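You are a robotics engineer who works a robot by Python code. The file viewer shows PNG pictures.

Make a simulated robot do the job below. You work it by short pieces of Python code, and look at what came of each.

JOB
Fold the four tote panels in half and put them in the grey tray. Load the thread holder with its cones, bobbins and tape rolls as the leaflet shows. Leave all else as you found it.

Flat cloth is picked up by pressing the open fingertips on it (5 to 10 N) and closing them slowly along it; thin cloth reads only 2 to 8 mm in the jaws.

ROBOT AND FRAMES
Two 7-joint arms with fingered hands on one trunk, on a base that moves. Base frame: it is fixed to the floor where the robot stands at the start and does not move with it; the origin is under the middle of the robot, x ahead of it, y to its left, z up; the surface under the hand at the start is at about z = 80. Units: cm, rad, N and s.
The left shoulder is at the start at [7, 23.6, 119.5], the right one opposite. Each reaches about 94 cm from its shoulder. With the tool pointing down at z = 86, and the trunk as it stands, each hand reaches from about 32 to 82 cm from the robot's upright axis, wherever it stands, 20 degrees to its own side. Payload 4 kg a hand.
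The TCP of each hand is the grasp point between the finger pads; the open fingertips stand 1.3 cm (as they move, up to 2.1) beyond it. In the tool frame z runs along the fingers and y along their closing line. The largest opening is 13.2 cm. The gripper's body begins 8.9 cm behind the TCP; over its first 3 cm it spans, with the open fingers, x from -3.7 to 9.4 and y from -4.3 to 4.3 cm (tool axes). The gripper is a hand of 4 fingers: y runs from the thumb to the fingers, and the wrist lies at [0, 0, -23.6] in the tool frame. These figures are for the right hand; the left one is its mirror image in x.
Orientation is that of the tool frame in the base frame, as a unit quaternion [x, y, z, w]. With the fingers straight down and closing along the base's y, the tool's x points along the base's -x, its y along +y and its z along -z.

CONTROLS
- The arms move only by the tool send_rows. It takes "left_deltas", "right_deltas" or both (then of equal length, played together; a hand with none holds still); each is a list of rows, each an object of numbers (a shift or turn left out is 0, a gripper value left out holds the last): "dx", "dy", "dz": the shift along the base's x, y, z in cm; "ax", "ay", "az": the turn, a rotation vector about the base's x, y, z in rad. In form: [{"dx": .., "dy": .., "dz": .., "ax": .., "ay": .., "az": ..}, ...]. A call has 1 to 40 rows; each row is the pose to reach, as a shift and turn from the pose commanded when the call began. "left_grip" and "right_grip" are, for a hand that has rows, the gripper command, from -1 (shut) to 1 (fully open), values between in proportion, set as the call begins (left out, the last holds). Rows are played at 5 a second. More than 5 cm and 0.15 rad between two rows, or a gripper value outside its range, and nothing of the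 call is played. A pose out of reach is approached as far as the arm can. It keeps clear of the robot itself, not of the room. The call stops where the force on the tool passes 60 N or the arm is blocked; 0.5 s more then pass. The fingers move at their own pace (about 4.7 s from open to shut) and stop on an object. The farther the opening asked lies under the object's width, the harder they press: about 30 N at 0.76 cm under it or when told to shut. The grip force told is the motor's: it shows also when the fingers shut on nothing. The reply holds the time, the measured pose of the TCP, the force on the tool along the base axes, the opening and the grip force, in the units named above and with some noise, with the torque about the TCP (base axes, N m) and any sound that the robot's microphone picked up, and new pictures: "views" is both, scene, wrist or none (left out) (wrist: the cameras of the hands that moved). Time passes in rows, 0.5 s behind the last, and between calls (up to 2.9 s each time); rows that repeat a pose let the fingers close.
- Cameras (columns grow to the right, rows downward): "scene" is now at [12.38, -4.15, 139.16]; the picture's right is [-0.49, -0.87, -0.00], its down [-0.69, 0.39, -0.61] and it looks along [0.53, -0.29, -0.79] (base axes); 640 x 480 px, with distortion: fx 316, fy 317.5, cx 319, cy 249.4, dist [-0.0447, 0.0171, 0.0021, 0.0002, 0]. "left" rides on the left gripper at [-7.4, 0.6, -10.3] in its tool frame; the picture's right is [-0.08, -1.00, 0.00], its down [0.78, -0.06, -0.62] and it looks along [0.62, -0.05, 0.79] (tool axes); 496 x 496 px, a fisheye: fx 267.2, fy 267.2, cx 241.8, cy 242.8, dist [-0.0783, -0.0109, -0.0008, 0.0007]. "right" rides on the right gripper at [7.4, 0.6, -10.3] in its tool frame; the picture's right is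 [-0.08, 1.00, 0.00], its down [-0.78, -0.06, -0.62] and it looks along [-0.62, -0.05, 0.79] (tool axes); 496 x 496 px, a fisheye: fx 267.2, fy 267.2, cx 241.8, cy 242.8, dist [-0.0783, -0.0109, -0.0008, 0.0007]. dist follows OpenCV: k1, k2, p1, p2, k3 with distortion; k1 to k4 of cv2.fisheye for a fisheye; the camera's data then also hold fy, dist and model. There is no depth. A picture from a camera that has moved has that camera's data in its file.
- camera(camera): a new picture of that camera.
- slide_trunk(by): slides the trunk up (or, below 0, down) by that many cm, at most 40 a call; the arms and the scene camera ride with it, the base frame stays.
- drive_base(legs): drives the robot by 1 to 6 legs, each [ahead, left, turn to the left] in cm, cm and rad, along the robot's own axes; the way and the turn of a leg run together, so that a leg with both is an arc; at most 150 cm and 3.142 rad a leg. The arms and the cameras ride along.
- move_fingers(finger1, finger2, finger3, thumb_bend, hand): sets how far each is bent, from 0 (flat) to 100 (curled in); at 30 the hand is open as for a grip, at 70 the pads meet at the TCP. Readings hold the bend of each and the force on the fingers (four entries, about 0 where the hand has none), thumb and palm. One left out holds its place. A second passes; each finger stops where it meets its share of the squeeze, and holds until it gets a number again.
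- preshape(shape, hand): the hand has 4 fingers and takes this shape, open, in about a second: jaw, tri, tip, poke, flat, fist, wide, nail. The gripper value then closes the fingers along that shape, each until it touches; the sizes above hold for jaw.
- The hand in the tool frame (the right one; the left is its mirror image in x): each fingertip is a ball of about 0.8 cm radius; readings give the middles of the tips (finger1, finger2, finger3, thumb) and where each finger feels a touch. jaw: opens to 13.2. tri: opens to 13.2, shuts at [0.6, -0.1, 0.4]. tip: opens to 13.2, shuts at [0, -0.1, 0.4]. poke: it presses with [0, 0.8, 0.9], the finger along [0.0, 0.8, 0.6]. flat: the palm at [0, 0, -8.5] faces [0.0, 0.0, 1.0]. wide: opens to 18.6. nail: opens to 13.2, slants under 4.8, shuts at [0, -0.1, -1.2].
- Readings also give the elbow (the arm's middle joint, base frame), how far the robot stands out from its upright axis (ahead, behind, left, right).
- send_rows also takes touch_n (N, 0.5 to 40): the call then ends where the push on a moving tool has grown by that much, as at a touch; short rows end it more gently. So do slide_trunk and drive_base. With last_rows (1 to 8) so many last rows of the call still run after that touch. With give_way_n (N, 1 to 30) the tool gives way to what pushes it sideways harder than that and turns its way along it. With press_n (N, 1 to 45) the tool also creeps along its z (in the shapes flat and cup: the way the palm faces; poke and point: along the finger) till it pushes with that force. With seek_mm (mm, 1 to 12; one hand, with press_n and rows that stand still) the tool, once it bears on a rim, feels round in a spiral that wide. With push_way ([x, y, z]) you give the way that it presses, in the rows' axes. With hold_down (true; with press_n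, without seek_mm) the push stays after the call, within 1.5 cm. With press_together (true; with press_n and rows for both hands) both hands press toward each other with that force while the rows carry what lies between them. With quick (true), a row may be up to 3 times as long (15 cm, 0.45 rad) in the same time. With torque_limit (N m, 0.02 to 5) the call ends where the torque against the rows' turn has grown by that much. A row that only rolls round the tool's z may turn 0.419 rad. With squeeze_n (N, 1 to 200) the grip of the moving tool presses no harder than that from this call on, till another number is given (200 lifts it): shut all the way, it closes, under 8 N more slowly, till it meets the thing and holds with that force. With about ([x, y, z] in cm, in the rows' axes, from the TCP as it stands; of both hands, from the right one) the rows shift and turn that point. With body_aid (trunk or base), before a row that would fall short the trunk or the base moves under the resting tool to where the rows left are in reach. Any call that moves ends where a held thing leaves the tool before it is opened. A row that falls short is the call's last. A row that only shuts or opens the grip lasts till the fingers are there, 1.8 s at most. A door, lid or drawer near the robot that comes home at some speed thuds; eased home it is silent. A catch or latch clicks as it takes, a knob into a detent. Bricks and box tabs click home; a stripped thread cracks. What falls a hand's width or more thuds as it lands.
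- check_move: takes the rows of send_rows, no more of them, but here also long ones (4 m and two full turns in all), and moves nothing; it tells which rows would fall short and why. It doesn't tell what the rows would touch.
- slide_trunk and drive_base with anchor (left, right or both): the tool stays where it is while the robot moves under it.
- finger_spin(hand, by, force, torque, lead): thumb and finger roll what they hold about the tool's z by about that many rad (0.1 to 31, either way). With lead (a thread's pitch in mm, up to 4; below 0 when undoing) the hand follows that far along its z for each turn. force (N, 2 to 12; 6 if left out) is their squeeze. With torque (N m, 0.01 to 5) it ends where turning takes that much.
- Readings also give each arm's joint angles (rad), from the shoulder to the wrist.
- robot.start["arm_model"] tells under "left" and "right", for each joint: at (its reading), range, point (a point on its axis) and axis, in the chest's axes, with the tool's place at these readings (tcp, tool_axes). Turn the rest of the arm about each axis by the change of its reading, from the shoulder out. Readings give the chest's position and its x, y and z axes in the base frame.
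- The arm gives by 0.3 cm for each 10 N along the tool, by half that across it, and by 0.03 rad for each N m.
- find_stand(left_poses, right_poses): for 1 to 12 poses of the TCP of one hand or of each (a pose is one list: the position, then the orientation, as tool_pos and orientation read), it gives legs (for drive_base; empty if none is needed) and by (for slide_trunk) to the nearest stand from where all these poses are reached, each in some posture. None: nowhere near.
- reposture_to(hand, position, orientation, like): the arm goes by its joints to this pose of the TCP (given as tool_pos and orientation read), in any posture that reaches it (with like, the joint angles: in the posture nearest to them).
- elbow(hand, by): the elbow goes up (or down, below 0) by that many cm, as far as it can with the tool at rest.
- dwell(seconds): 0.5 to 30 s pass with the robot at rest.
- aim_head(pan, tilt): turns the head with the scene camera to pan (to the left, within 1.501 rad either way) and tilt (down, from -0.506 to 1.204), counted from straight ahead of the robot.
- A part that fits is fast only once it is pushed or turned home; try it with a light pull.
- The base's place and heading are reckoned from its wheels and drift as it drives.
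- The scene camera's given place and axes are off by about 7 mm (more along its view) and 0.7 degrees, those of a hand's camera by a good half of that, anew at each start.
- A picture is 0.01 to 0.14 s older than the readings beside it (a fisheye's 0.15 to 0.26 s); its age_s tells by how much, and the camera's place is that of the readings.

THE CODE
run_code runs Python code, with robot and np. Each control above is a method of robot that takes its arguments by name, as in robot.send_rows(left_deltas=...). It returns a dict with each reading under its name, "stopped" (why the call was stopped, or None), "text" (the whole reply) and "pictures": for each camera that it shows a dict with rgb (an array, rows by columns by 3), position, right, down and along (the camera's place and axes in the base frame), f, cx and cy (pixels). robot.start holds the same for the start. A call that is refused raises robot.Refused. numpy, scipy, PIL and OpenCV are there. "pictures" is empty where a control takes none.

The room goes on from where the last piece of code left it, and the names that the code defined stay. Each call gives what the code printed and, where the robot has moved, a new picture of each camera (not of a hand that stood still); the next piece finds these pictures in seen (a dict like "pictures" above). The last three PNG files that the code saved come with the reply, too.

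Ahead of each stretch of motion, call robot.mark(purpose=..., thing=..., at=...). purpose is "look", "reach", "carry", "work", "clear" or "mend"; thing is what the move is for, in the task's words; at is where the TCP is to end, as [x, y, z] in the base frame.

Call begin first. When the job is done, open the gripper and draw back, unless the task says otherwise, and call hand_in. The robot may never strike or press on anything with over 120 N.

Request:
begin()

```text
The code runs in /workdir/runs/start0.
time_s: 0.0
left_tool_pos: [48.6, -4.39, 101.12]
left_orientation: [-0.003, 1.0, 0.003, 0.0]
left_force: [0.0, 0.0, 0.0]
left_torque: [0.0, 0.0, 0.0]
left_width: 13.19
left_grasp_force: 0.0
left_shape: jaw
left_bend: [30.0, 30.0, 30.0, 30.0]
left_finger forces: [0.1, 0.1, 0.1, 0.0, 0.0, 0.1]
left_fingertips: [[-2.31, 7.38, 0.47], [-0.11, 7.37, 0.54], [2.32, 7.44, 0.46], [-0.03, -7.58, 0.41]]
left_joint angles: [2.149, 0.049, -1.899, 1.628, -1.241, 0.557, -1.559]
left_elbow: [36.67, 22.3, 137.71]
right_tool_pos: [42.0, -53.96, 101.43]
right_orientation: [0.001, 1.0, -0.004, 0.002]
right_force: [0.0, 0.0, 0.0]
right_torque: [0.0, 0.0, 0.0]
right_width: 13.19
right_grasp_force: 0.1
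right_shape: jaw
right_bend: [30.0, 30.0, 30.0, 30.0]
right_finger forces: [0.1, 0.0, 0.0, 0.0, 0.1, 0.0]
right_fingertips: [[2.37, 7.47, 0.42], [0.05, 7.44, 0.54], [-2.27, 7.36, 0.45], [-0.02, -7.51, 0.41]]
right_joint angles: [-0.131, 2.176, -0.037, 1.81, -1.222, 0.524, 0.368]
right_elbow: [12.7, -52.2, 138.61]
trunk travel left (down, up): [-67.4, 26.6]
robot x, y, heading: [-0.16, -0.35, -0.002]
stands out: [58.0, 29.0, 30.0, 63.0]
chest position: [0.37, -0.24, 119.49]
chest axes: [[1.0, 0.0, -0.003], [0.0, 1.0, 0.002], [0.003, -0.002, 1.0]]
head pan, tilt: [-0.506, 0.915]
at 0 s; pictures: scene, right, left
```

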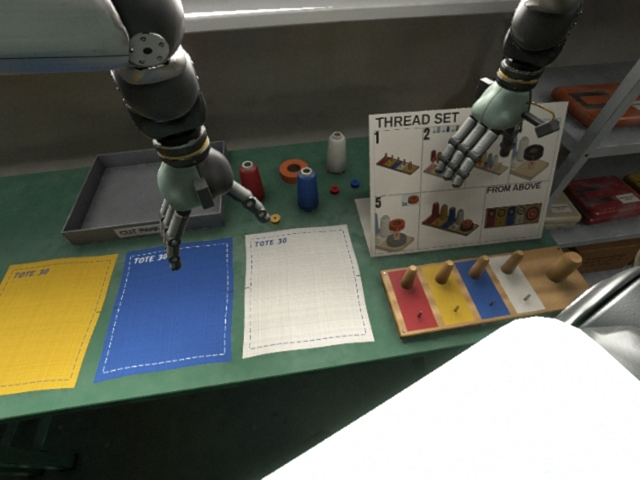

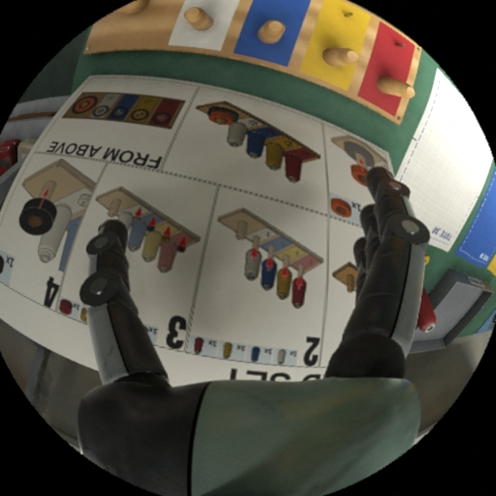

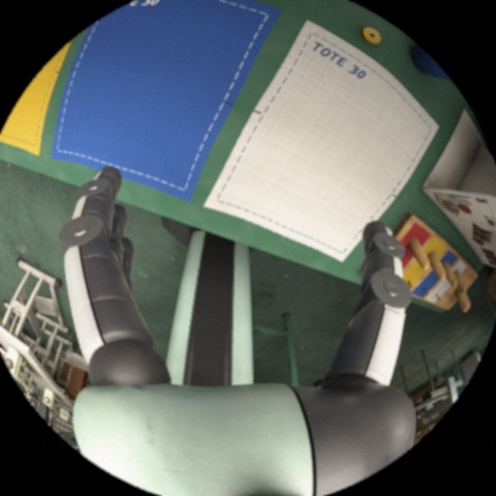

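```python
import cv2, json
from PIL import Image
print(robot.start.keys())
P=robot.start['pictures']
for k,v in P.items():
    print(k,{a:(b if a!='rgb' else b.shape) for a,b in v.items()})
print(robot.start['arm_model'])
def save(img,name,s=1,box=None,rot=False):
    if isinstance(img,dict): img=img['rgb']
    if box: img=img[box[1]:box[3],box[0]:box[2]]
    if rot: img=img[::-1,::-1]
    img=cv2.resize(np.ascontiguousarray(img),None,fx=s,fy=s,interpolation=cv2.INTER_CUBIC)
    Image.fromarray(img).save(name)
save(P['scene'],'a.png',5,(350,80,600,350))
save(P['right'],'b.png',2.6,None,True)
save(P['scene'],'c.png',5,(160,110,400,260))
```

```text
dict_keys(['stopped', 'text', 'time_s', 'left_tool_pos', 'left_orientation', 'left_force', 'left_torque', 'left_width', 'left_grasp_force', 'left_shape', 'left_bend', 'left_finger forces', 'left_fingertips', 'left_joint angles', 'left_elbow', 'right_tool_pos', 'right_orientation', 'right_force', 'right_torque', 'right_width', 'right_grasp_force', 'right_shape', 'right_bend', 'right_finger forces', 'right_fingertips', 'right_joint angles', 'right_elbow', 'trunk travel left (down, up)', 'robot x, y, heading', 'stands out', 'chest position', 'chest axes', 'head pan, tilt', 'pictures', 'arm_model'])
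scene {'position': array([ 12.38,  -4.15, 139.16]), 'right': array([-4.854e-01, -8.743e-01, -3.000e-04]), 'down': array([-0.6949,  0.386 , -0.6067]), 'along': array([ 0.5305, -0.2943, -0.7949]), 'f': 316.0, 'cx': 319.0, 'cy': 249.4, 'fy': 317.5, 'dist': array([-0.0447,  0.0171,  0.0021,  0.0002,  0.    ]), 'model': 'radial', 'age_s': 0.039, 'rgb': (480, 640, 3)}
right {'position': array([ 34.47, -53.24, 111.67]), 'right': array([ 0.0786,  0.9969, -0.0058]), 'down': array([ 0.781 , -0.0579,  0.622 ]), 'along': array([ 0.6196, -0.0534, -0.783 ]), 'f': 267.2, 'cx': 241.8, 'cy': 242.8, 'fy': 267.2, 'dist': array([-0.0783, -0.0109, -0.0008,  0.0007]), 'model': 'fisheye', 'age_s': 0.257, 'rgb': (496, 496, 3)}
left {'position': array([ 55.95,  -3.8 , 111.37]), 'right': array([ 0.0846, -0.9964, -0.0051]), 'down': array([-0.7845, -0.0698,  0.6162]), 'along': array([-0.6144, -0.0481, -0.7876]), 'f': 267.2, 'cx': 241.8, 'cy': 242.8, 'fy': 267.2, 'dist': array([-0.0783, -0.0109, -0.0008,  0.0007]), 'model': 'fisheye', 'age_s': 0.21, 'rgb': (496, 496, 3)}
{'left': {'at': [2.1485, 0.04887, -1.89962, 1.62857, -1.2418, 0.55641, -1.55928], 'range': [[-1.15192, 2.96706], [-0.40143, 2.56563], [-2.56563, 2.56563], [0.03491, 2.51327], [-1.46608, 1.46608], [-2.00713, 2.00713], [-3.00197, 3.00197]], 'point': [[6.64, 16.47, 0.02], [6.64, 23.79, 0.0], [15.34, 24.31, 5.71], [36.32, 22.56, 18.27], [43.66, -3.99, 12.27], [47.84, -4.01, 5.63], [47.87, -4.01, 0.13]], 'axis': [[0.0, -1.0, 0.002], [-0.5487, 0.0017, 0.836], [-0.835, -0.0499, -0.5479], [0.5061, 0.3209, -0.8006], [-0.8461, 0.0048, -0.533], [0.0053, 1.0, 0.0006], [-0.0057, -0.0006, 1.0]], 'slides': [False, False, False, False, False, False, False], 'tcp': [47.98, -4.0, -18.01], 'tool_axes': [[-1.0, -0.0062, -0.0058], [-0.0062, 1.0, 0.0006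], [0.0057, 0.0006, -1.0]]}, 'right': {'at': [-0.13177, 2.17573, -0.03665, 1.80956, -1.22138, 0.5236, 0.36826], 'range': [[-1.15192, 2.96706], [-0.40143, 2.56563], [-2.56563, 2.56563], [0.03491, 2.51327], [-1.46608, 1.46608], [-2.00713, 2.00713], [-3.00197, 3.00197]], 'point': [[6.64, -15.98, 0.08], [6.64, -23.31, 0.1], [7.4, -31.87, 5.99], [12.27, -51.91, 19.25], [39.62, -49.56, 12.81], [41.1, -53.3, 6.07], [41.17, -53.36, 0.57]], 'axis': [[0.0, -1.0, 0.002], [-0.9917, 0.0003, 0.1283], [0.073, -0.8214, 0.5657], [0.1418, 0.57, 0.8093], [0.3043, -0.8031, 0.5123], [0.9336, 0.3583, 0.0071], [0.0117, -0.0107, -0.9999]], 'slides': [False, False, False, False, False, False, False], 'tcp': [41.38, -53.55, -17.56], 'tool_axes': [[-0.9999, 0.0019, -0.0117], [0.002, 0.9999, -0.0107], [0.0117, -0.0107, -0.9999]]}}
at 0 s; pictures: a.png, b.png, c.png
```

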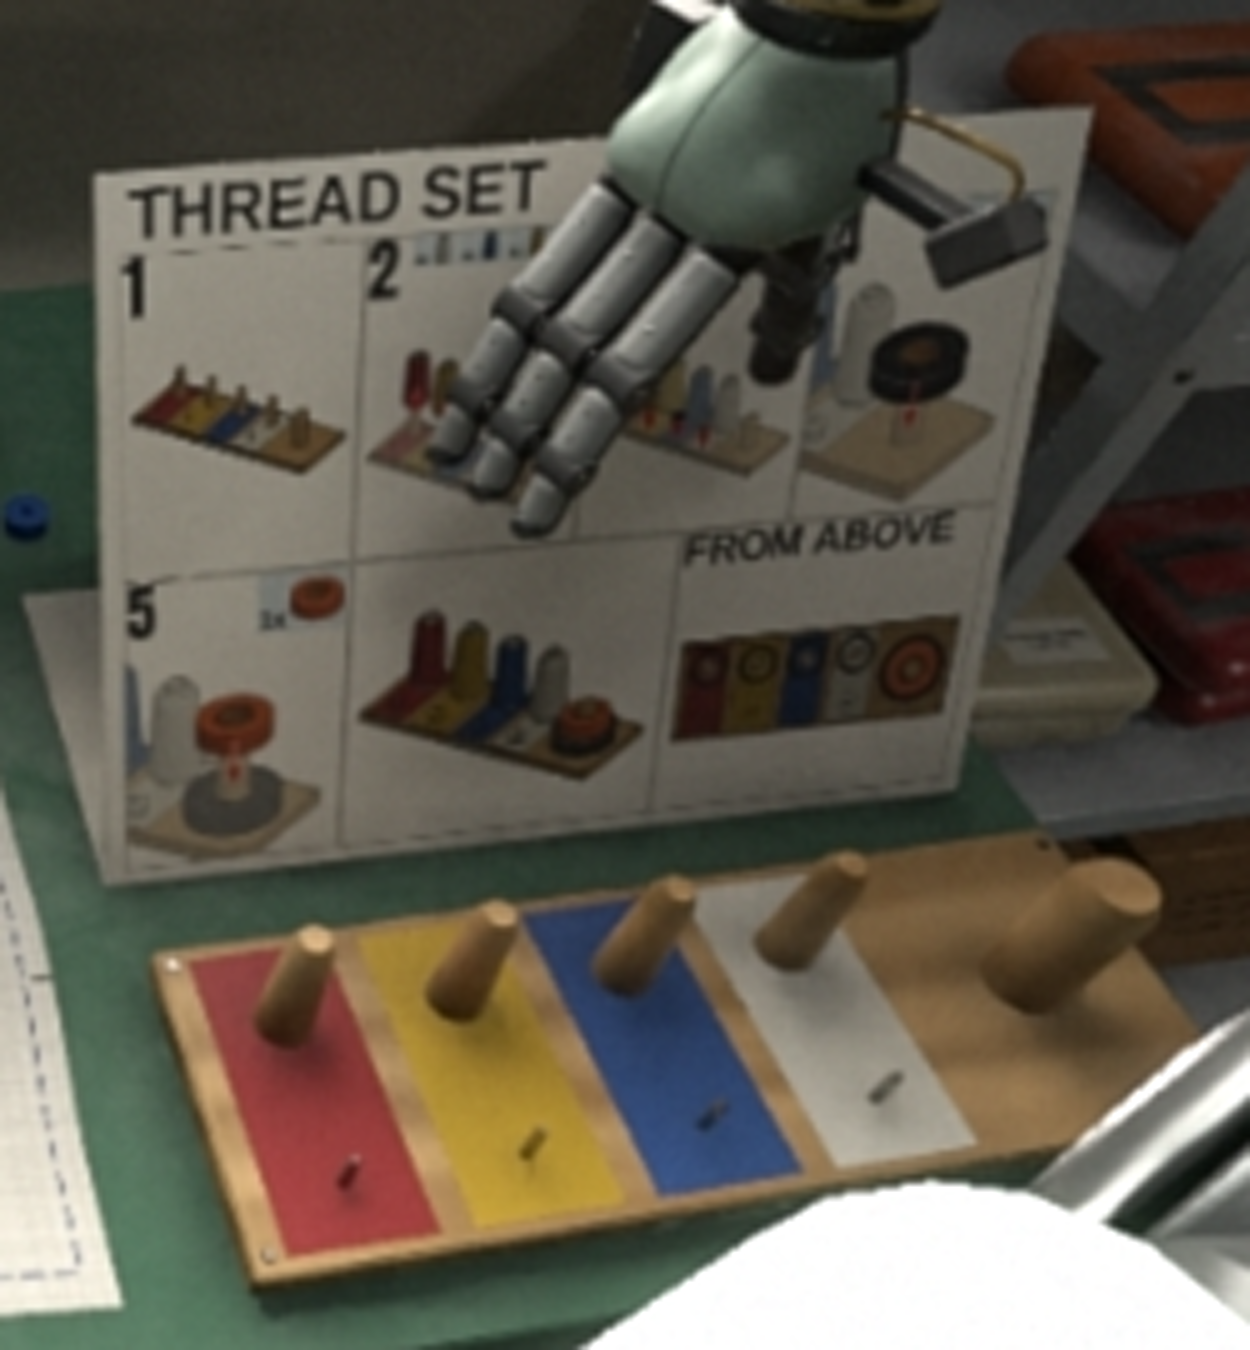

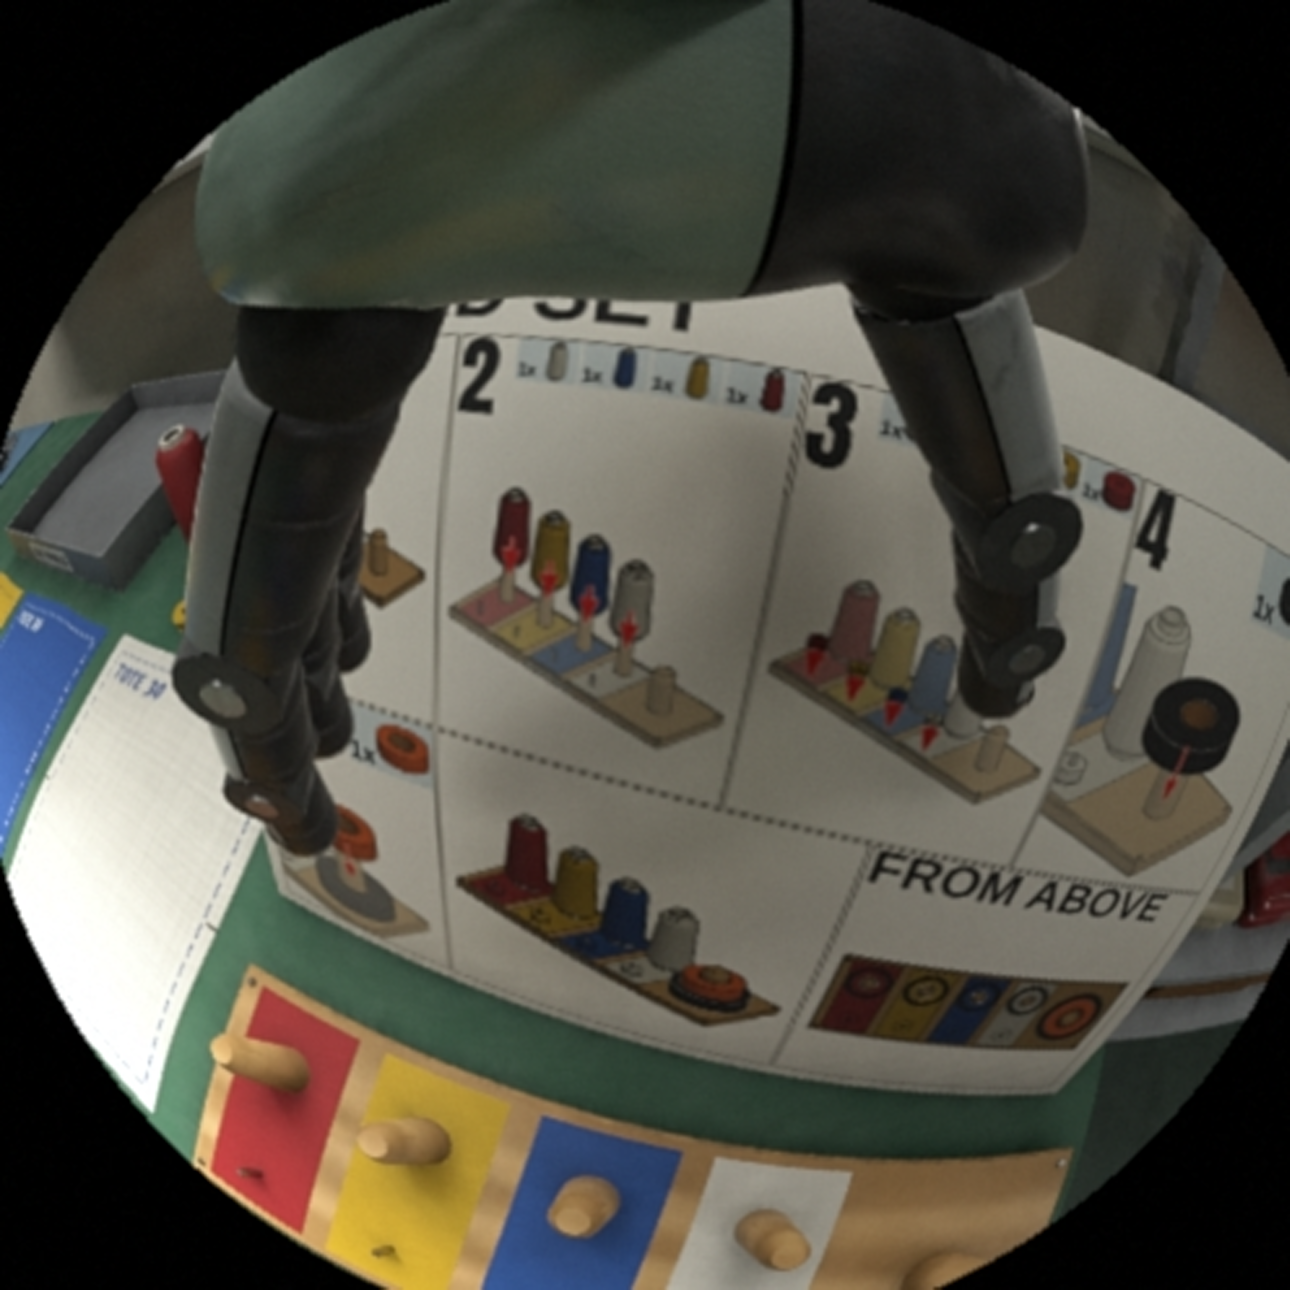

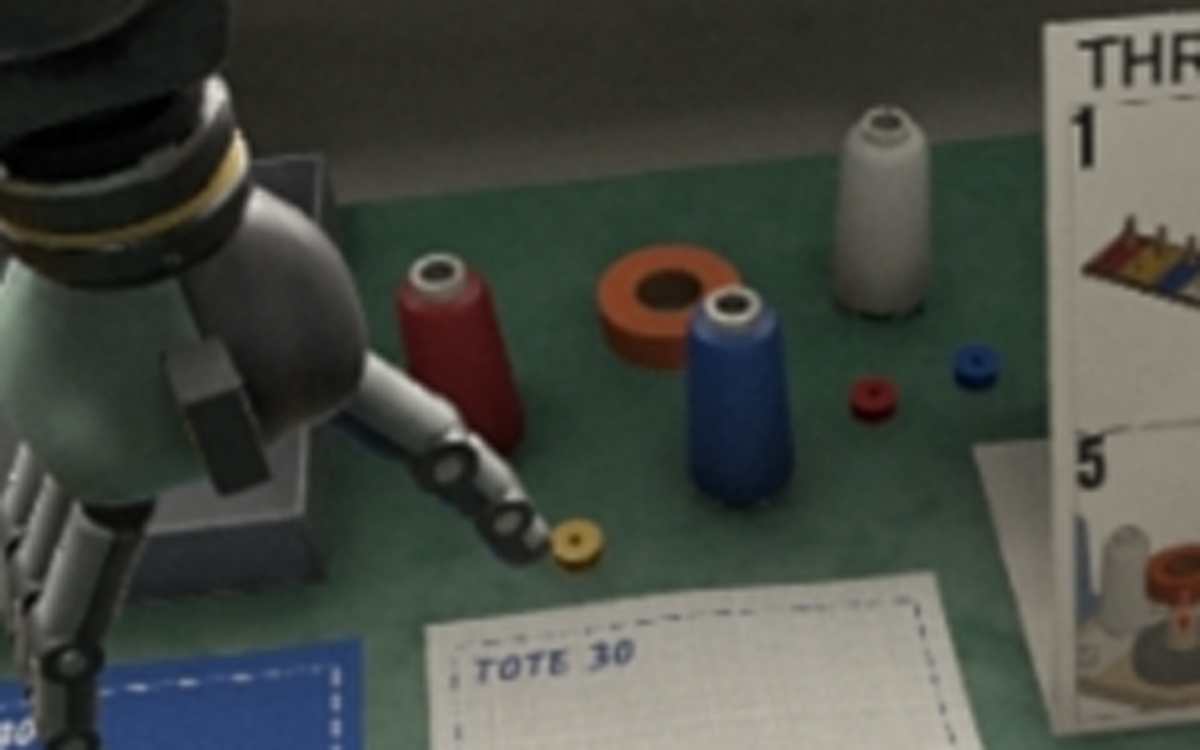

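```python
from scipy.spatial.transform import Rotation as R
np.set_printoptions(precision=2,suppress=True,linewidth=160)
def ray(c,uv):
    K=np.array([[c['f'],0,c['cx']],[0,c.get('fy',c['f']),c['cy']],[0,0,1.]])
    p=np.array(uv,float).reshape(-1,1,2)
    if c['model']=='fisheye':
        q=cv2.fisheye.undistortPoints(p,K,np.array(c['dist'],float).reshape(4,1))
    else: q=cv2.undistortPoints(p,K,np.array(c['dist'],float))
    q=q.reshape(-1,2)
    d=q[:,:1]*c['right']+q[:,1:]*c['down']+c['along']
    d/=np.linalg.norm(d,axis=1,keepdims=True)
    return d[0] if np.ndim(uv)==1 else d
def bp(c,uv,z=80.):
    d=ray(c,uv); 
    if d.ndim==1: return c['position']+d*(z-c['position'][2])/d[2]
    return c['position']+d*((z-c['position'][2])/d[:,2])[:,None]
def proj(c,X):
    X=np.array(X,float); one=X.ndim==1
    X=X.reshape(-1,3)-c['position']
    x=X@c['right'];y=X@c['down'];z=X@c['along']
    k=c['dist']
    if c['model']=='fisheye':
        r=np.hypot(x,y)+1e-12;th=np.arctan2(r,z)
        td=th*(1+k[0]*th**2+k[1]*th**4+k[2]*th**6+k[3]*th**8)
        u=x/r*td;v=y/r*td
    else:
        a=x/z;b=y/z;r2=a*a+b*b;s=1+k[0]*r2+k[1]*r2**2+k[4]*r2**3
        u=a*s+2*k[2]*a*b+k[3]*(r2+2*a*a);v=b*s+k[2]*(r2+2*b*b)+2*k[3]*a*b
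    o=np.c_[u*c['f']+c['cx'],v*c.get('fy',c['f'])+c['cy']]
    return o[0] if one else o
def tri(*obs):
    A=np.zeros((3,3));b=np.zeros(3)
    for c,uv in obs:
        d=ray(c,uv);M=np.eye(3)-np.outer(d,d);A+=M;b+=M@c['position']
    X=np.linalg.solve(A,b)
    return X,[float(np.linalg.norm(np.cross(X-c['position'],ray(c,uv)))) for c,uv in obs]
S0=P['scene']
for n,uv in dict(w1=(245,235),w2=(347,224),w3=(374,341),w4=(242,358),b1=(127,251),b2=(232,238),b3=(231,361),b4=(94,382),edge1=(0,420),edge2=(470,346),back1=(0,177),back2=(368,137)).items():
    print(n,bp(S0,uv))
robot.mark(purpose='look',thing='tote panels and thread set parts',at=[48.6,-4.4,101.1])
r=robot.aim_head(pan=0.3,tilt=0.85)
S1=r['pictures']['scene']
save(S1,'a.png',2)
```

```text
w1 [ 64.52 -12.37  80.  ]
w2 [ 55.43 -36.08  80.  ]
w3 [ 27.3  -24.59  80.  ]
w4 [36.59 -1.04 80.  ]
b1 [73.73 14.15 80.  ]
b2 [65.18 -9.25 80.  ]
b3 [37.05  0.97 80.  ]
b4 [45.44 24.3  80.  ]
edge1 [46.61 39.14 80.  ]
edge2 [ 17.36 -40.22  80.  ]
back1 [121.61  43.53  80.  ]
back2 [ 84.28 -62.34  80.  ]
at 2 s; pictures: scene, a.png
```

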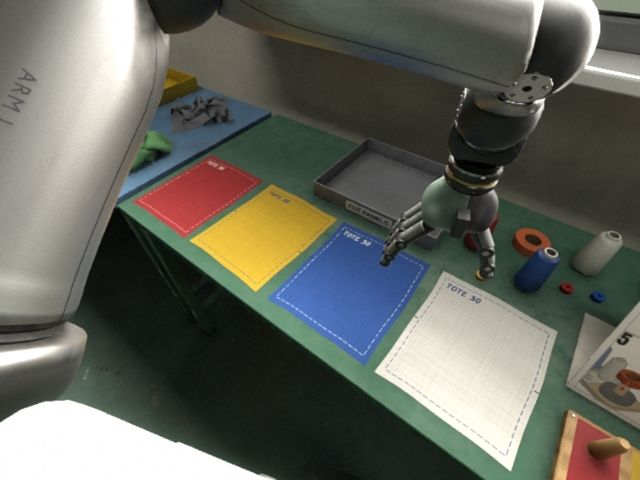

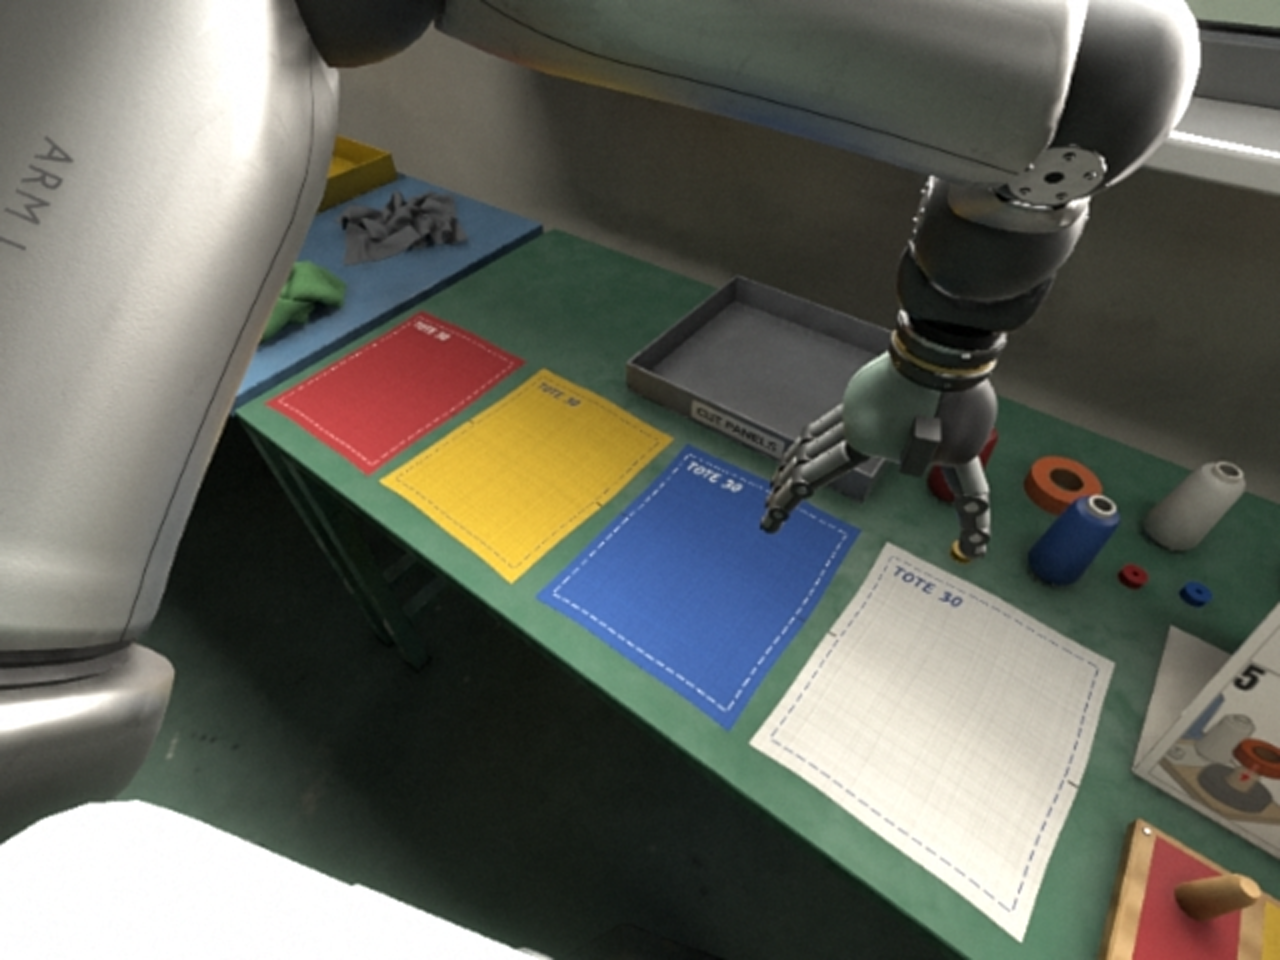

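```python
e=bp(S0,[(0,420),(470,346)]);print(np.arctan2(*(e[0]-e[1])[[1,0]])-np.pi/2)
e=bp(S1,[(119,206),(484,478)]);print(e,np.arctan2(*(e[0]-e[1])[[1,0]])-np.pi/2)
TH=-0.353
def T2B(p):
    p=np.array(p,float);c,s=np.cos(TH),np.sin(TH)
    o=p.copy();o[...,0]=c*p[...,0]-s*p[...,1];o[...,1]=s*p[...,0]+c*p[...,1];return o
def B2T(p):
    p=np.array(p,float);c,s=np.cos(-TH),np.sin(-TH)
    o=p.copy();o[...,0]=c*p[...,0]-s*p[...,1];o[...,1]=s*p[...,0]+c*p[...,1];return o
def ortho(c,ur,vr,z=80.,s=8,name=None,grid=5,lab=2):
    us=np.arange(ur[1],ur[0],-1/s);vs=np.arange(vr[1],vr[0],-1/s)
    V,U=np.meshgrid(vs,us)
    X=T2B(np.stack([U,V,np.full_like(U,z)],-1).reshape(-1,3))
    uv=proj(c,X)
    bad=((X-c['position'])@c['along'])<(0.25 if c['model']!='fisheye' else 0.05)*np.linalg.norm(X-c['position'],axis=1)
    uv[bad]=-10
    uv=uv.reshape(U.shape+(2,)).astype(np.float32)
    im=cv2.remap(np.ascontiguousarray(c['rgb']),uv[...,0],uv[...,1],cv2.INTER_CUBIC)
    if grid:
        ov=im.copy()
        for i,u in enumerate(np.arange(np.ceil(ur[0]/grid)*grid,ur[1],grid)):
            y=int(round((ur[1]-u)*s));cv2.line(ov,(0,y),(im.shape[1],y),(0,255,255),1)
            if round(u/grid)%lab==0: cv2.putText(im,'%g'%u,(2,y-2),0,0.45,(255,255,0),1);cv2.putText(ov,'%g'%u,(2,y-2),0,0.45,(255,255,0),1)
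        for v in np.arange(np.ceil(vr[0]/grid)*grid,vr[1],grid):
            x=int(round((vr[1]-v)*s));cv2.line(ov,(x,0),(x,im.shape[0]),(0,255,255),1)
            if round(v/grid)%lab==0: cv2.putText(im,'%g'%v,(x+2,12),0,0.45,(255,255,0),1);cv2.putText(ov,'%g'%v,(x+2,12),0,0.45,(255,255,0),1)
        im=cv2.addWeighted(im,0.75,ov,0.25,0)
    if name: Image.fromarray(im).save(name)
    return im
ortho(S0,(20,115),(-80,70),name='a.png',s=9)
ortho(S1,(20,115),(-30,120),name='b.png',s=9)
```

```text
-0.35315859964500795
[[ 62.38  78.59  80.  ]
 [ 25.85 -20.75  80.  ]] -0.3523672723871223
at 2 s; pictures: a.png, b.png
```

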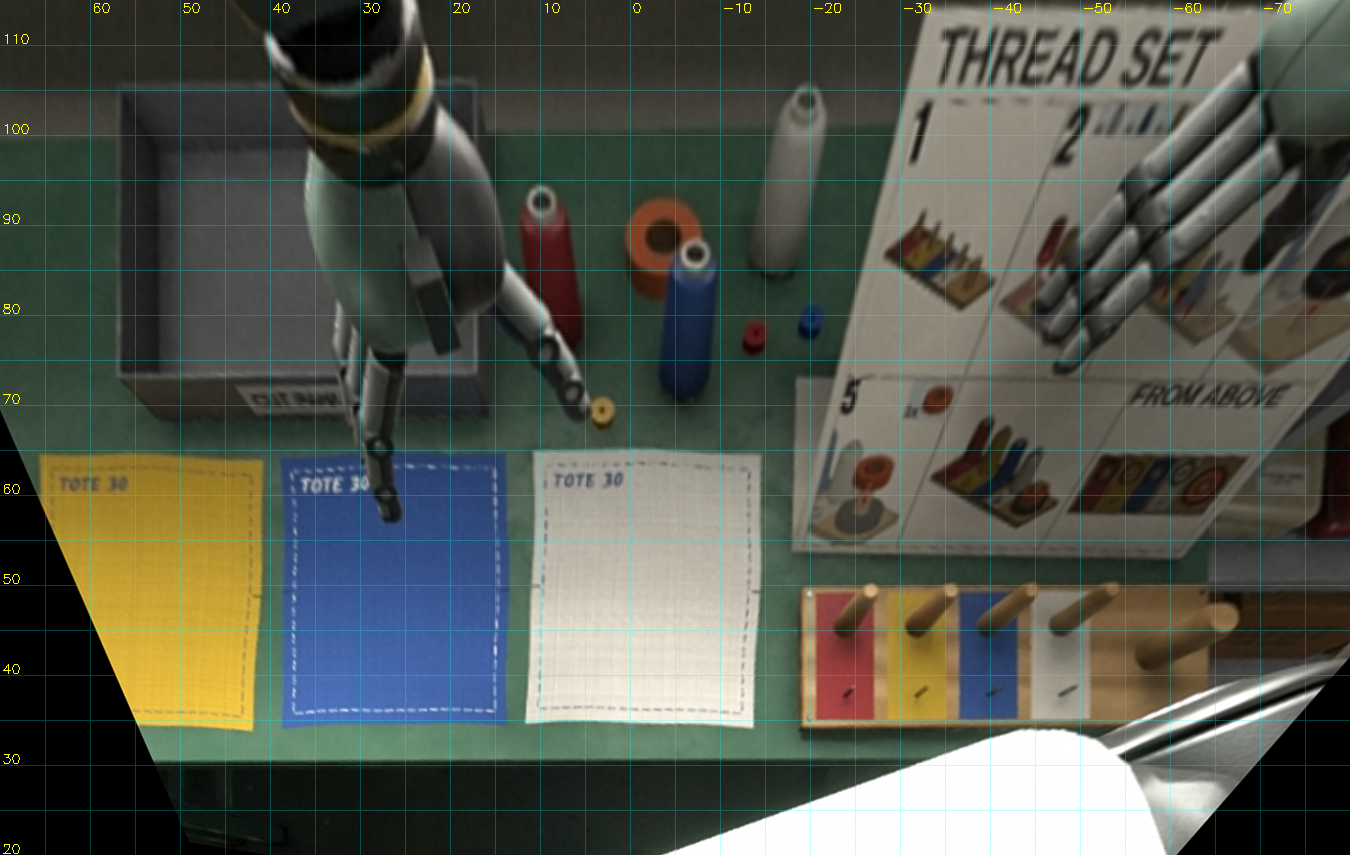

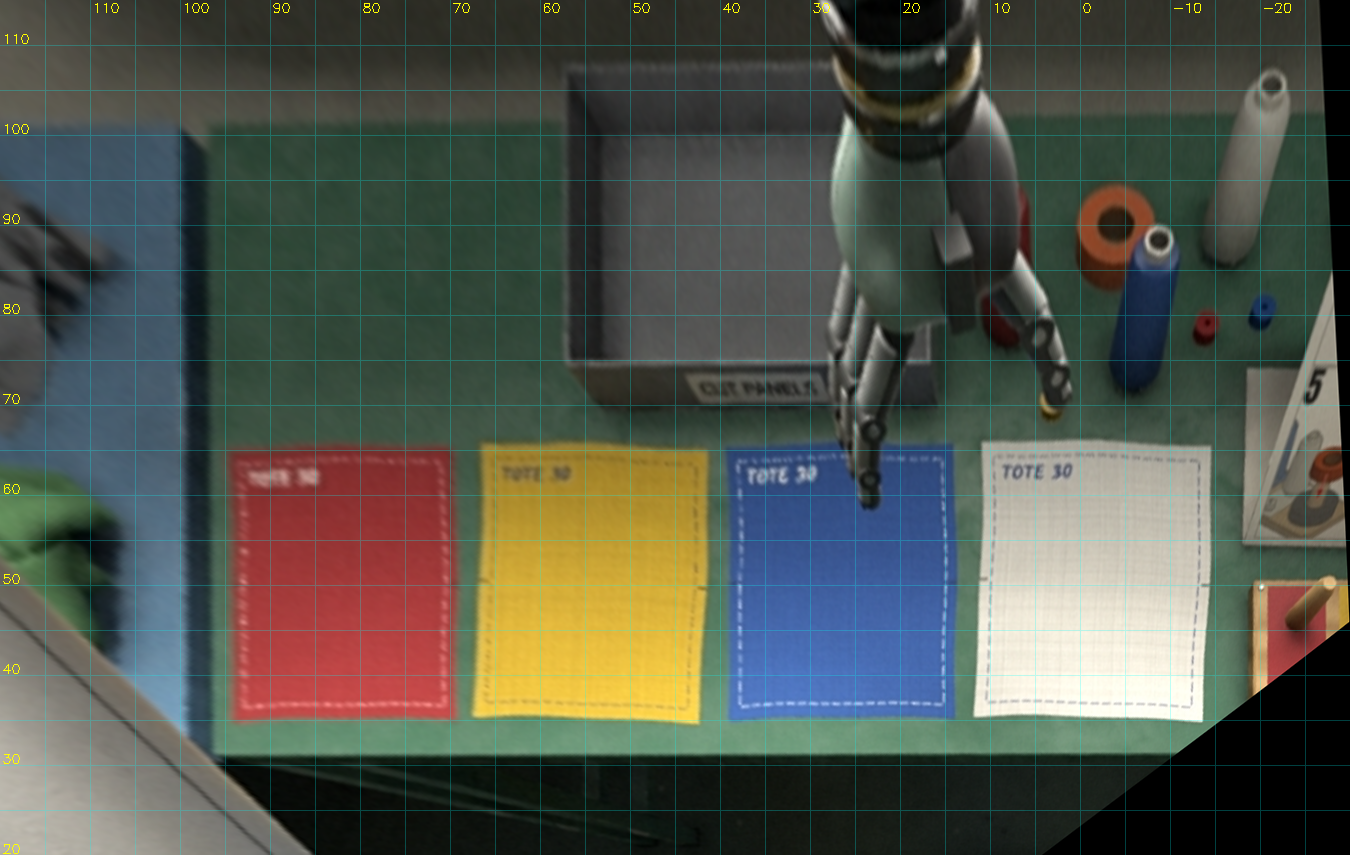

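```python
def bright(img,g=0.6):
    if isinstance(img,dict): img=img['rgb']
    return (255*(img/255.)**g).astype(np.uint8)
save(bright(P['left']),'a.png',2.5)
save(bright(S1,0.45),'b.png',2)
def Rt(yaw=0,tilt=0,roll=0):
    # tool down, tool y along table direction yaw (0=+u); tilt: fingers lean forward (+u); roll: fingers lean to +v
    y=np.array([np.cos(yaw),np.sin(yaw),0]);z=np.array([0,0,-1.]);x=np.cross(y,z)
    M=np.c_[x,y,z]
    return R.from_rotvec([0,0,TH])*R.from_rotvec([roll,0,0])*R.from_rotvec([0,-tilt,0])*R.from_matrix(M)
def pose(p,rot): return list(map(float,T2B(p)))+list(map(float,rot.as_quat()))
print(Rt(np.pi,0.5).as_matrix())
for vc in (82,54.5,26.5,-1):
    L=[pose([50,vc+8,81.5],Rt(np.pi)),pose([50,vc+8,103],Rt(np.pi)),pose([94,42.5,100],Rt(np.pi,0.5)),pose([76,42.5,84],Rt(np.pi,0.7))]
    Rr=[pose([50,vc-8,81.5],Rt(np.pi)),pose([50,vc-8,103],Rt(np.pi)),pose([94,26.5,100],Rt(np.pi,0.5)),pose([76,26.5,84],Rt(np.pi,0.7))]
    print(vc,robot.find_stand(left_poses=L,right_poses=Rr))
```

```text
[[-0.35 -0.82  0.45]
 [-0.94  0.3  -0.17]
 [-0.   -0.48 -0.88]]
82 {'stopped': None, 'text': 'legs: None\nby: None', 'legs': None, 'by': None, 'pictures': {}}
54.5 {'stopped': None, 'text': 'legs: [[30.0, 15.0, 0.0]]\nby: 0.0', 'legs': [[30.0, 15.0, 0.0]], 'by': 0.0, 'pictures': {}}
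26.5 {'stopped': None, 'text': 'legs: [[22.5, 7.5, 0.0]]\nby: 0.0', 'legs': [[22.5, 7.5, 0.0]], 'by': 0.0, 'pictures': {}}
-1 {'stopped': None, 'text': 'legs: None\nby: None', 'legs': None, 'by': None, 'pictures': {}}
at 2 s; pictures: scene, a.png, b.png
```

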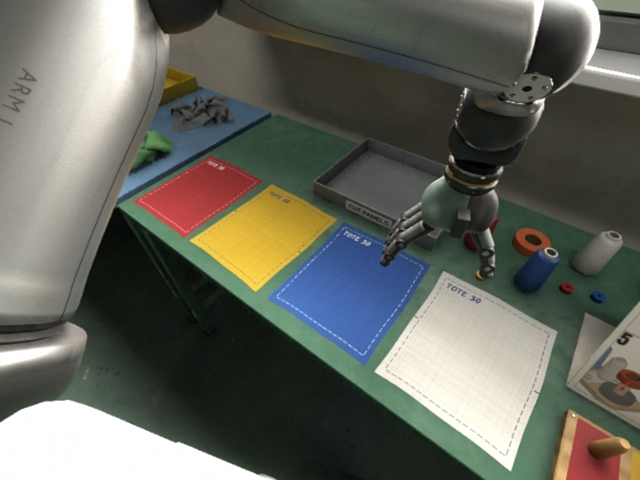

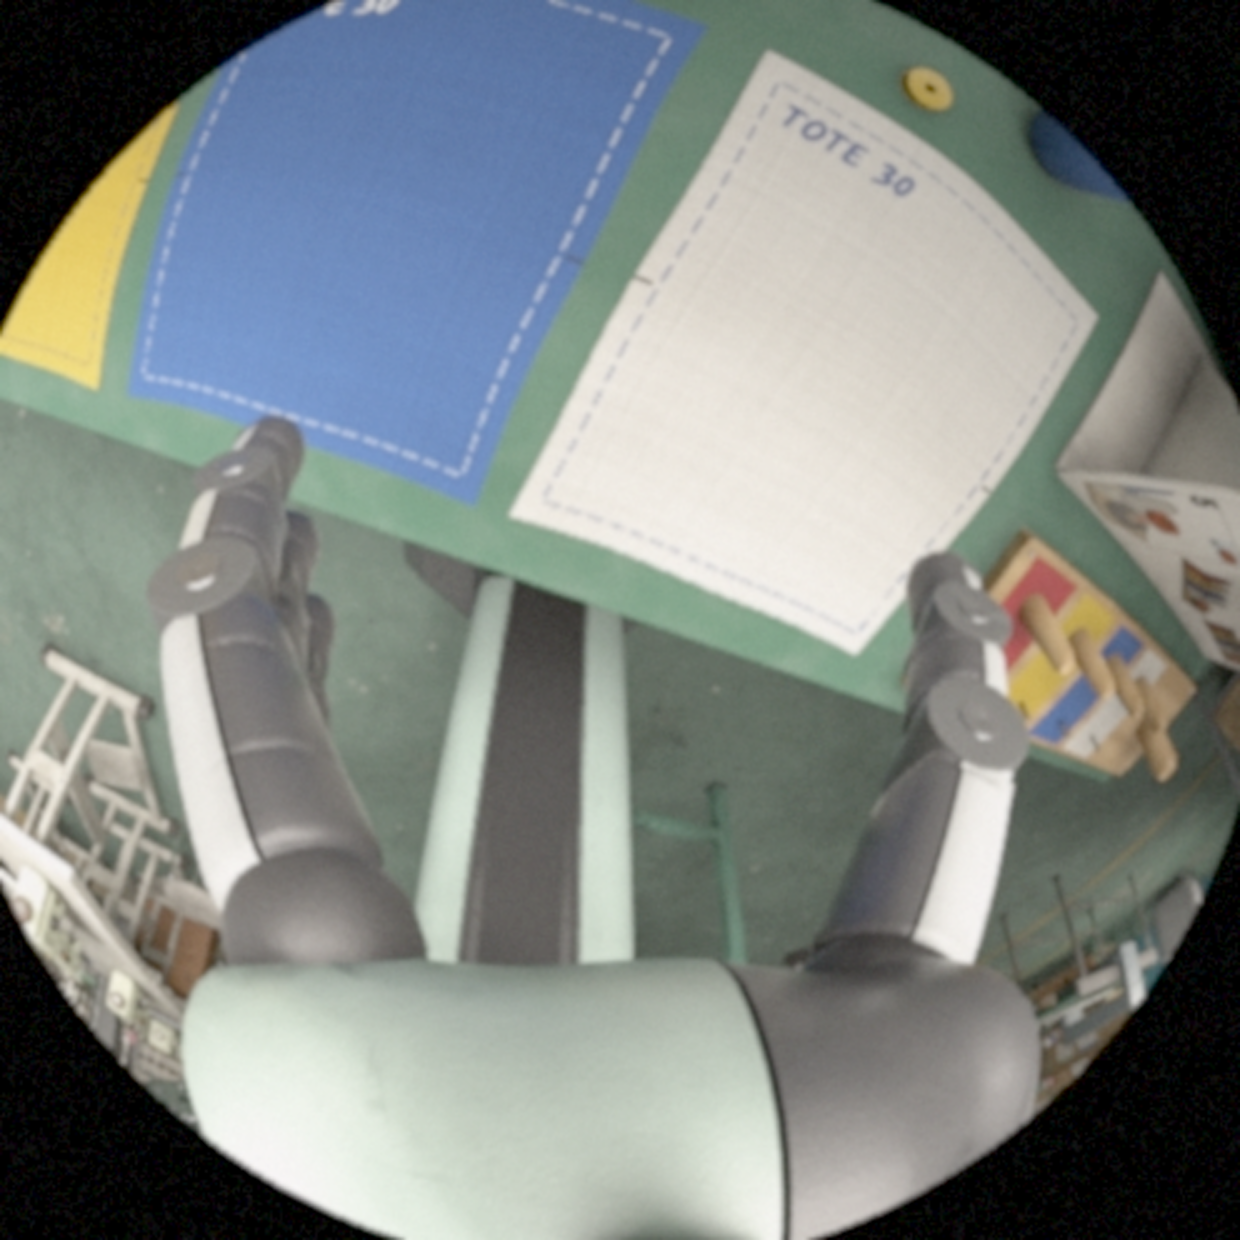

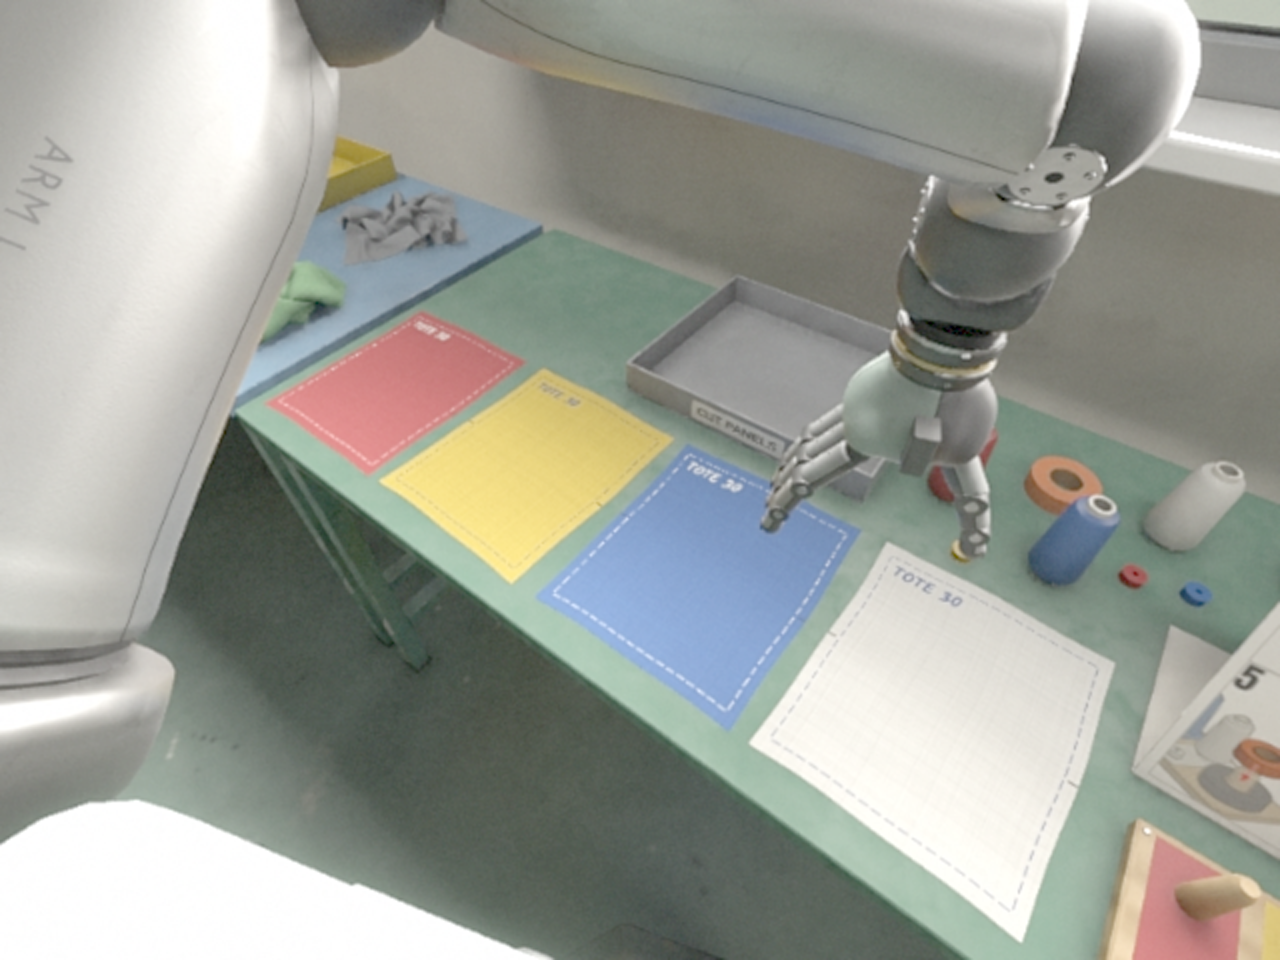

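```python
from scipy.optimize import least_squares
AM=robot.start['arm_model']
def fk(side,q,pts=False):
    m=AM[side];Rm=np.eye(3);t=np.zeros(3);out=[]
    for i in range(7):
        a=np.array(m['axis'][i]);a=a/np.linalg.norm(a);p=np.array(m['point'][i])
        out.append(Rm@p+t)
        Ri=R.from_rotvec(a*(q[i]-m['at'][i])).as_matrix()
        t=Rm@(p-Ri@p)+t;Rm=Rm@Ri
    A=np.array(m['tool_axes']).T
    if pts: return np.array(out+[Rm@np.array(m['tcp'])+t])
    return Rm@np.array(m['tcp'])+t,Rm@A
def ik(side,p,Rm,q0,w=0.01):
    lo,hi=np.array(AM[side]['range']).T
    lo=lo+0.04;hi=hi-0.04
    def f(q):
        a,b=fk(side,q)
        return np.r_[a-p,30*R.from_matrix(b@Rm.T).as_rotvec(),w*(q-q0)]
    s=least_squares(f,np.clip(q0,lo+1e-3,hi-1e-3),bounds=(lo,hi),max_nfev=60)
    return s.x,np.linalg.norm(s.fun[:6])
def ikT(side,pT,rot,base,q0=None,cz=119.5):
    # base=(u,v,heading in table frame)
    Rb=R.from_rotvec([0,0,TH+base[2]]).as_matrix()
    c=T2B([base[0],base[1],cz])+Rb@np.array([0.53,0.1,0])
    p=Rb.T@(T2B(pT)-c)
    if q0 is None: q0=np.array(AM[side]['at'])
    return ik(side,p,Rb.T@rot.as_matrix(),q0)
for base in [(12,36,0),(16,36,0),(14,50,0),(14,22,0)]:
    print('base',base)
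    for vc in (82,54.5,26.5,-1):
        o=[]
        for side,sg in (('left',1),('right',-1)):
            for z in (81.5,102):
                q,e=ikT(side,[50,vc+8*sg,z],Rt(np.pi),base);o.append(e)
        print(vc,np.array(o))
    o=[]
    for side,sg in (('left',1),('right',-1)):
        for p,t in (([94,34.5+8*sg,100],0.6),([86,34.5+8*sg,92],0.7),([76,34.5+8*sg,84],0.8)):
            q,e=ikT(side,p,Rt(np.pi,t),base);o.append(e)
    print('tray',np.array(o))
```

```text
base (12, 36, 0)
82 [ 0.   11.33 41.69 36.96]
54.5 [ 0.    0.   20.36 15.77]
26.5 [0.   0.   1.47 0.  ]
-1 [6.62 6.06 0.   0.  ]
tray [ 0.    0.    0.   12.    9.3   9.28]
base (16, 36, 0)
82 [ 0.   14.46 41.64 36.89]
54.5 [ 0.    0.65 20.3  15.64]
26.5 [0.   0.   1.35 0.31]
-1 [6.75 5.93 0.   0.  ]
tray [0.   0.   0.   9.8  7.66 8.46]
base (14, 50, 0)
82 [ 0.    4.52 30.49 25.78]
54.5 [ 0.    0.   10.42  5.76]
26.5 [0. 0. 0. 0.]
-1 [16.43 15.94  0.    0.  ]
tray [0.47 0.   0.   3.9  0.42 0.81]
base (14, 22, 0)
82 [ 0.   12.38 53.3  48.62]
54.5 [ 0.    4.93 30.88 26.17]
26.5 [ 0.    0.   10.42  5.76]
-1 [0. 0. 0. 0.]
tray [ 0.    0.    0.   19.51 17.72 18.11]
at 2 s; pictures: none, as the robot has not moved
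```

```python
rng=np.random.default_rng(0)
def allik(side,pT,rot,base,n=25,cz=119.5):
    lo,hi=np.array(AM[side]['range']).T
    res=[]
    for i in range(n):
        q,e=ikT(side,pT,rot,base,lo+(hi-lo)*rng.random(7),cz)
        if e<0.2: res.append(q)
    res.sort(key=lambda q:fk(side,q,True)[3][2])
    return res
def margin(side,q):
    lo,hi=np.array(AM[side]['range']).T
    return np.minimum(q-lo,hi-q).min()
for side,p,t in (('right',[50,28,81.5],0),('right',[50,50,81.5],0),('right',[50,70,81.5],0),('right',[90,26.5,98],0.6)):
    print(side,p)
    for q in allik(side,p,Rt(np.pi,t),(14,36,0)): print('  ',q,'elbow',fk(side,q,True)[3],round(margin(side,q),2))
```

```text
right [50, 28, 81.5]
   [ 1.52  0.45 -1.76  2.2  -1.43 -0.16  0.18] elbow [ 39.2  -35.6   -2.13] 0.04
   [ 1.52  0.45 -1.76  2.2  -1.43 -0.16  0.18] elbow [ 39.2  -35.6   -2.13] 0.04
   [ 2.18  0.02 -2.53  2.26 -0.5   0.02  0.36] elbow [ 36.54 -22.05  17.99] 0.04
right [50, 50, 81.5]
   [ 1.51 -0.19 -1.73  1.63 -1.43 -0.06  0.25] elbow [ 40.03 -13.55  -2.31] 0.04
   [ 1.51 -0.19 -1.73  1.63 -1.43 -0.06  0.25] elbow [ 40.03 -13.55  -2.31] 0.04
   [ 1.57 -0.2  -1.78  1.64 -1.36 -0.02  0.27] elbow [ 40.03 -13.28  -0.61] 0.11
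   [ 1.65 -0.22 -1.86  1.66 -1.26  0.05  0.31] elbow [ 39.82 -12.72   1.86] 0.18
   [ 1.74 -0.25 -1.94  1.68 -1.15  0.12  0.35] elbow [ 39.31 -11.93   4.47] 0.15
   [ 1.74 -0.25 -1.94  1.68 -1.14  0.12  0.36] elbow [ 39.27 -11.88   4.63] 0.15
right [50, 70, 81.5]
right [90, 26.5, 98]
   [ 0.81 -0.06 -0.33  1.44  0.15 -1.66 -2.96] elbow [ 33.87 -20.23 -21.47] 0.04
   [ 0.93 -0.11 -0.05  1.26 -1.19 -1.66 -1.87] elbow [ 36.28 -19.49 -17.88] 0.27
   [ 0.98 -0.14 -0.5   1.18  1.43 -1.64  2.23] elbow [ 36.59 -16.97 -16.6 ] 0.04
   [ 0.98 -0.14 -0.5   1.18  1.43 -1.64  2.23] elbow [ 36.59 -16.97 -16.6 ] 0.04
   [ 0.98 -0.14 -0.5   1.18  1.43 -1.64  2.23] elbow [ 36.59 -16.97 -16.6 ] 0.04
   [ 0.98 -0.14 -0.5   1.18  1.43 -1.64  2.23] elbow [ 36.59 -16.97 -16.6 ] 0.04
   [ 1.42  0.3  -1.11  1.18 -1.43 -0.72 -0.91] elbow [ 40.51 -30.82  -3.42] 0.04
   [ 1.42  0.3  -1.11  1.18 -1.43 -0.71 -0.91] elbow [ 40.51 -30.84  -3.38] 0.04
   [ 1.51  0.32 -1.27  1.2  -1.37 -0.59 -0.85] elbow [ 40.53 -31.46  -1.08] 0.1
   [ 1.54  0.33 -1.33  1.21 -1.34 -0.55 -0.82] elbow [ 40.51 -31.61  -0.21] 0.12
   [ 1.61  0.34 -1.46  1.23 -1.29 -0.46 -0.77] elbow [ 40.42 -31.79   1.75] 0.17
   [ 1.67  0.34 -1.58  1.25 -1.24 -0.38 -0.72] elbow [ 40.29 -31.78   3.57] 0.23
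   [ 1.85  0.3  -1.91  1.3  -1.07 -0.18 -0.56] elbow [ 39.62 -30.76   8.62] 0.39
   [ 1.87  0.29 -1.95  1.31 -1.05 -0.16 -0.54] elbow [ 39.51 -30.54   9.22] 0.42
   [ 2.11  0.14 -2.41  1.38 -0.72  0.08 -0.26] elbow [ 37.63 -25.99  15.85] 0.15
at 2 s; pictures: none, as the robot has not moved
```

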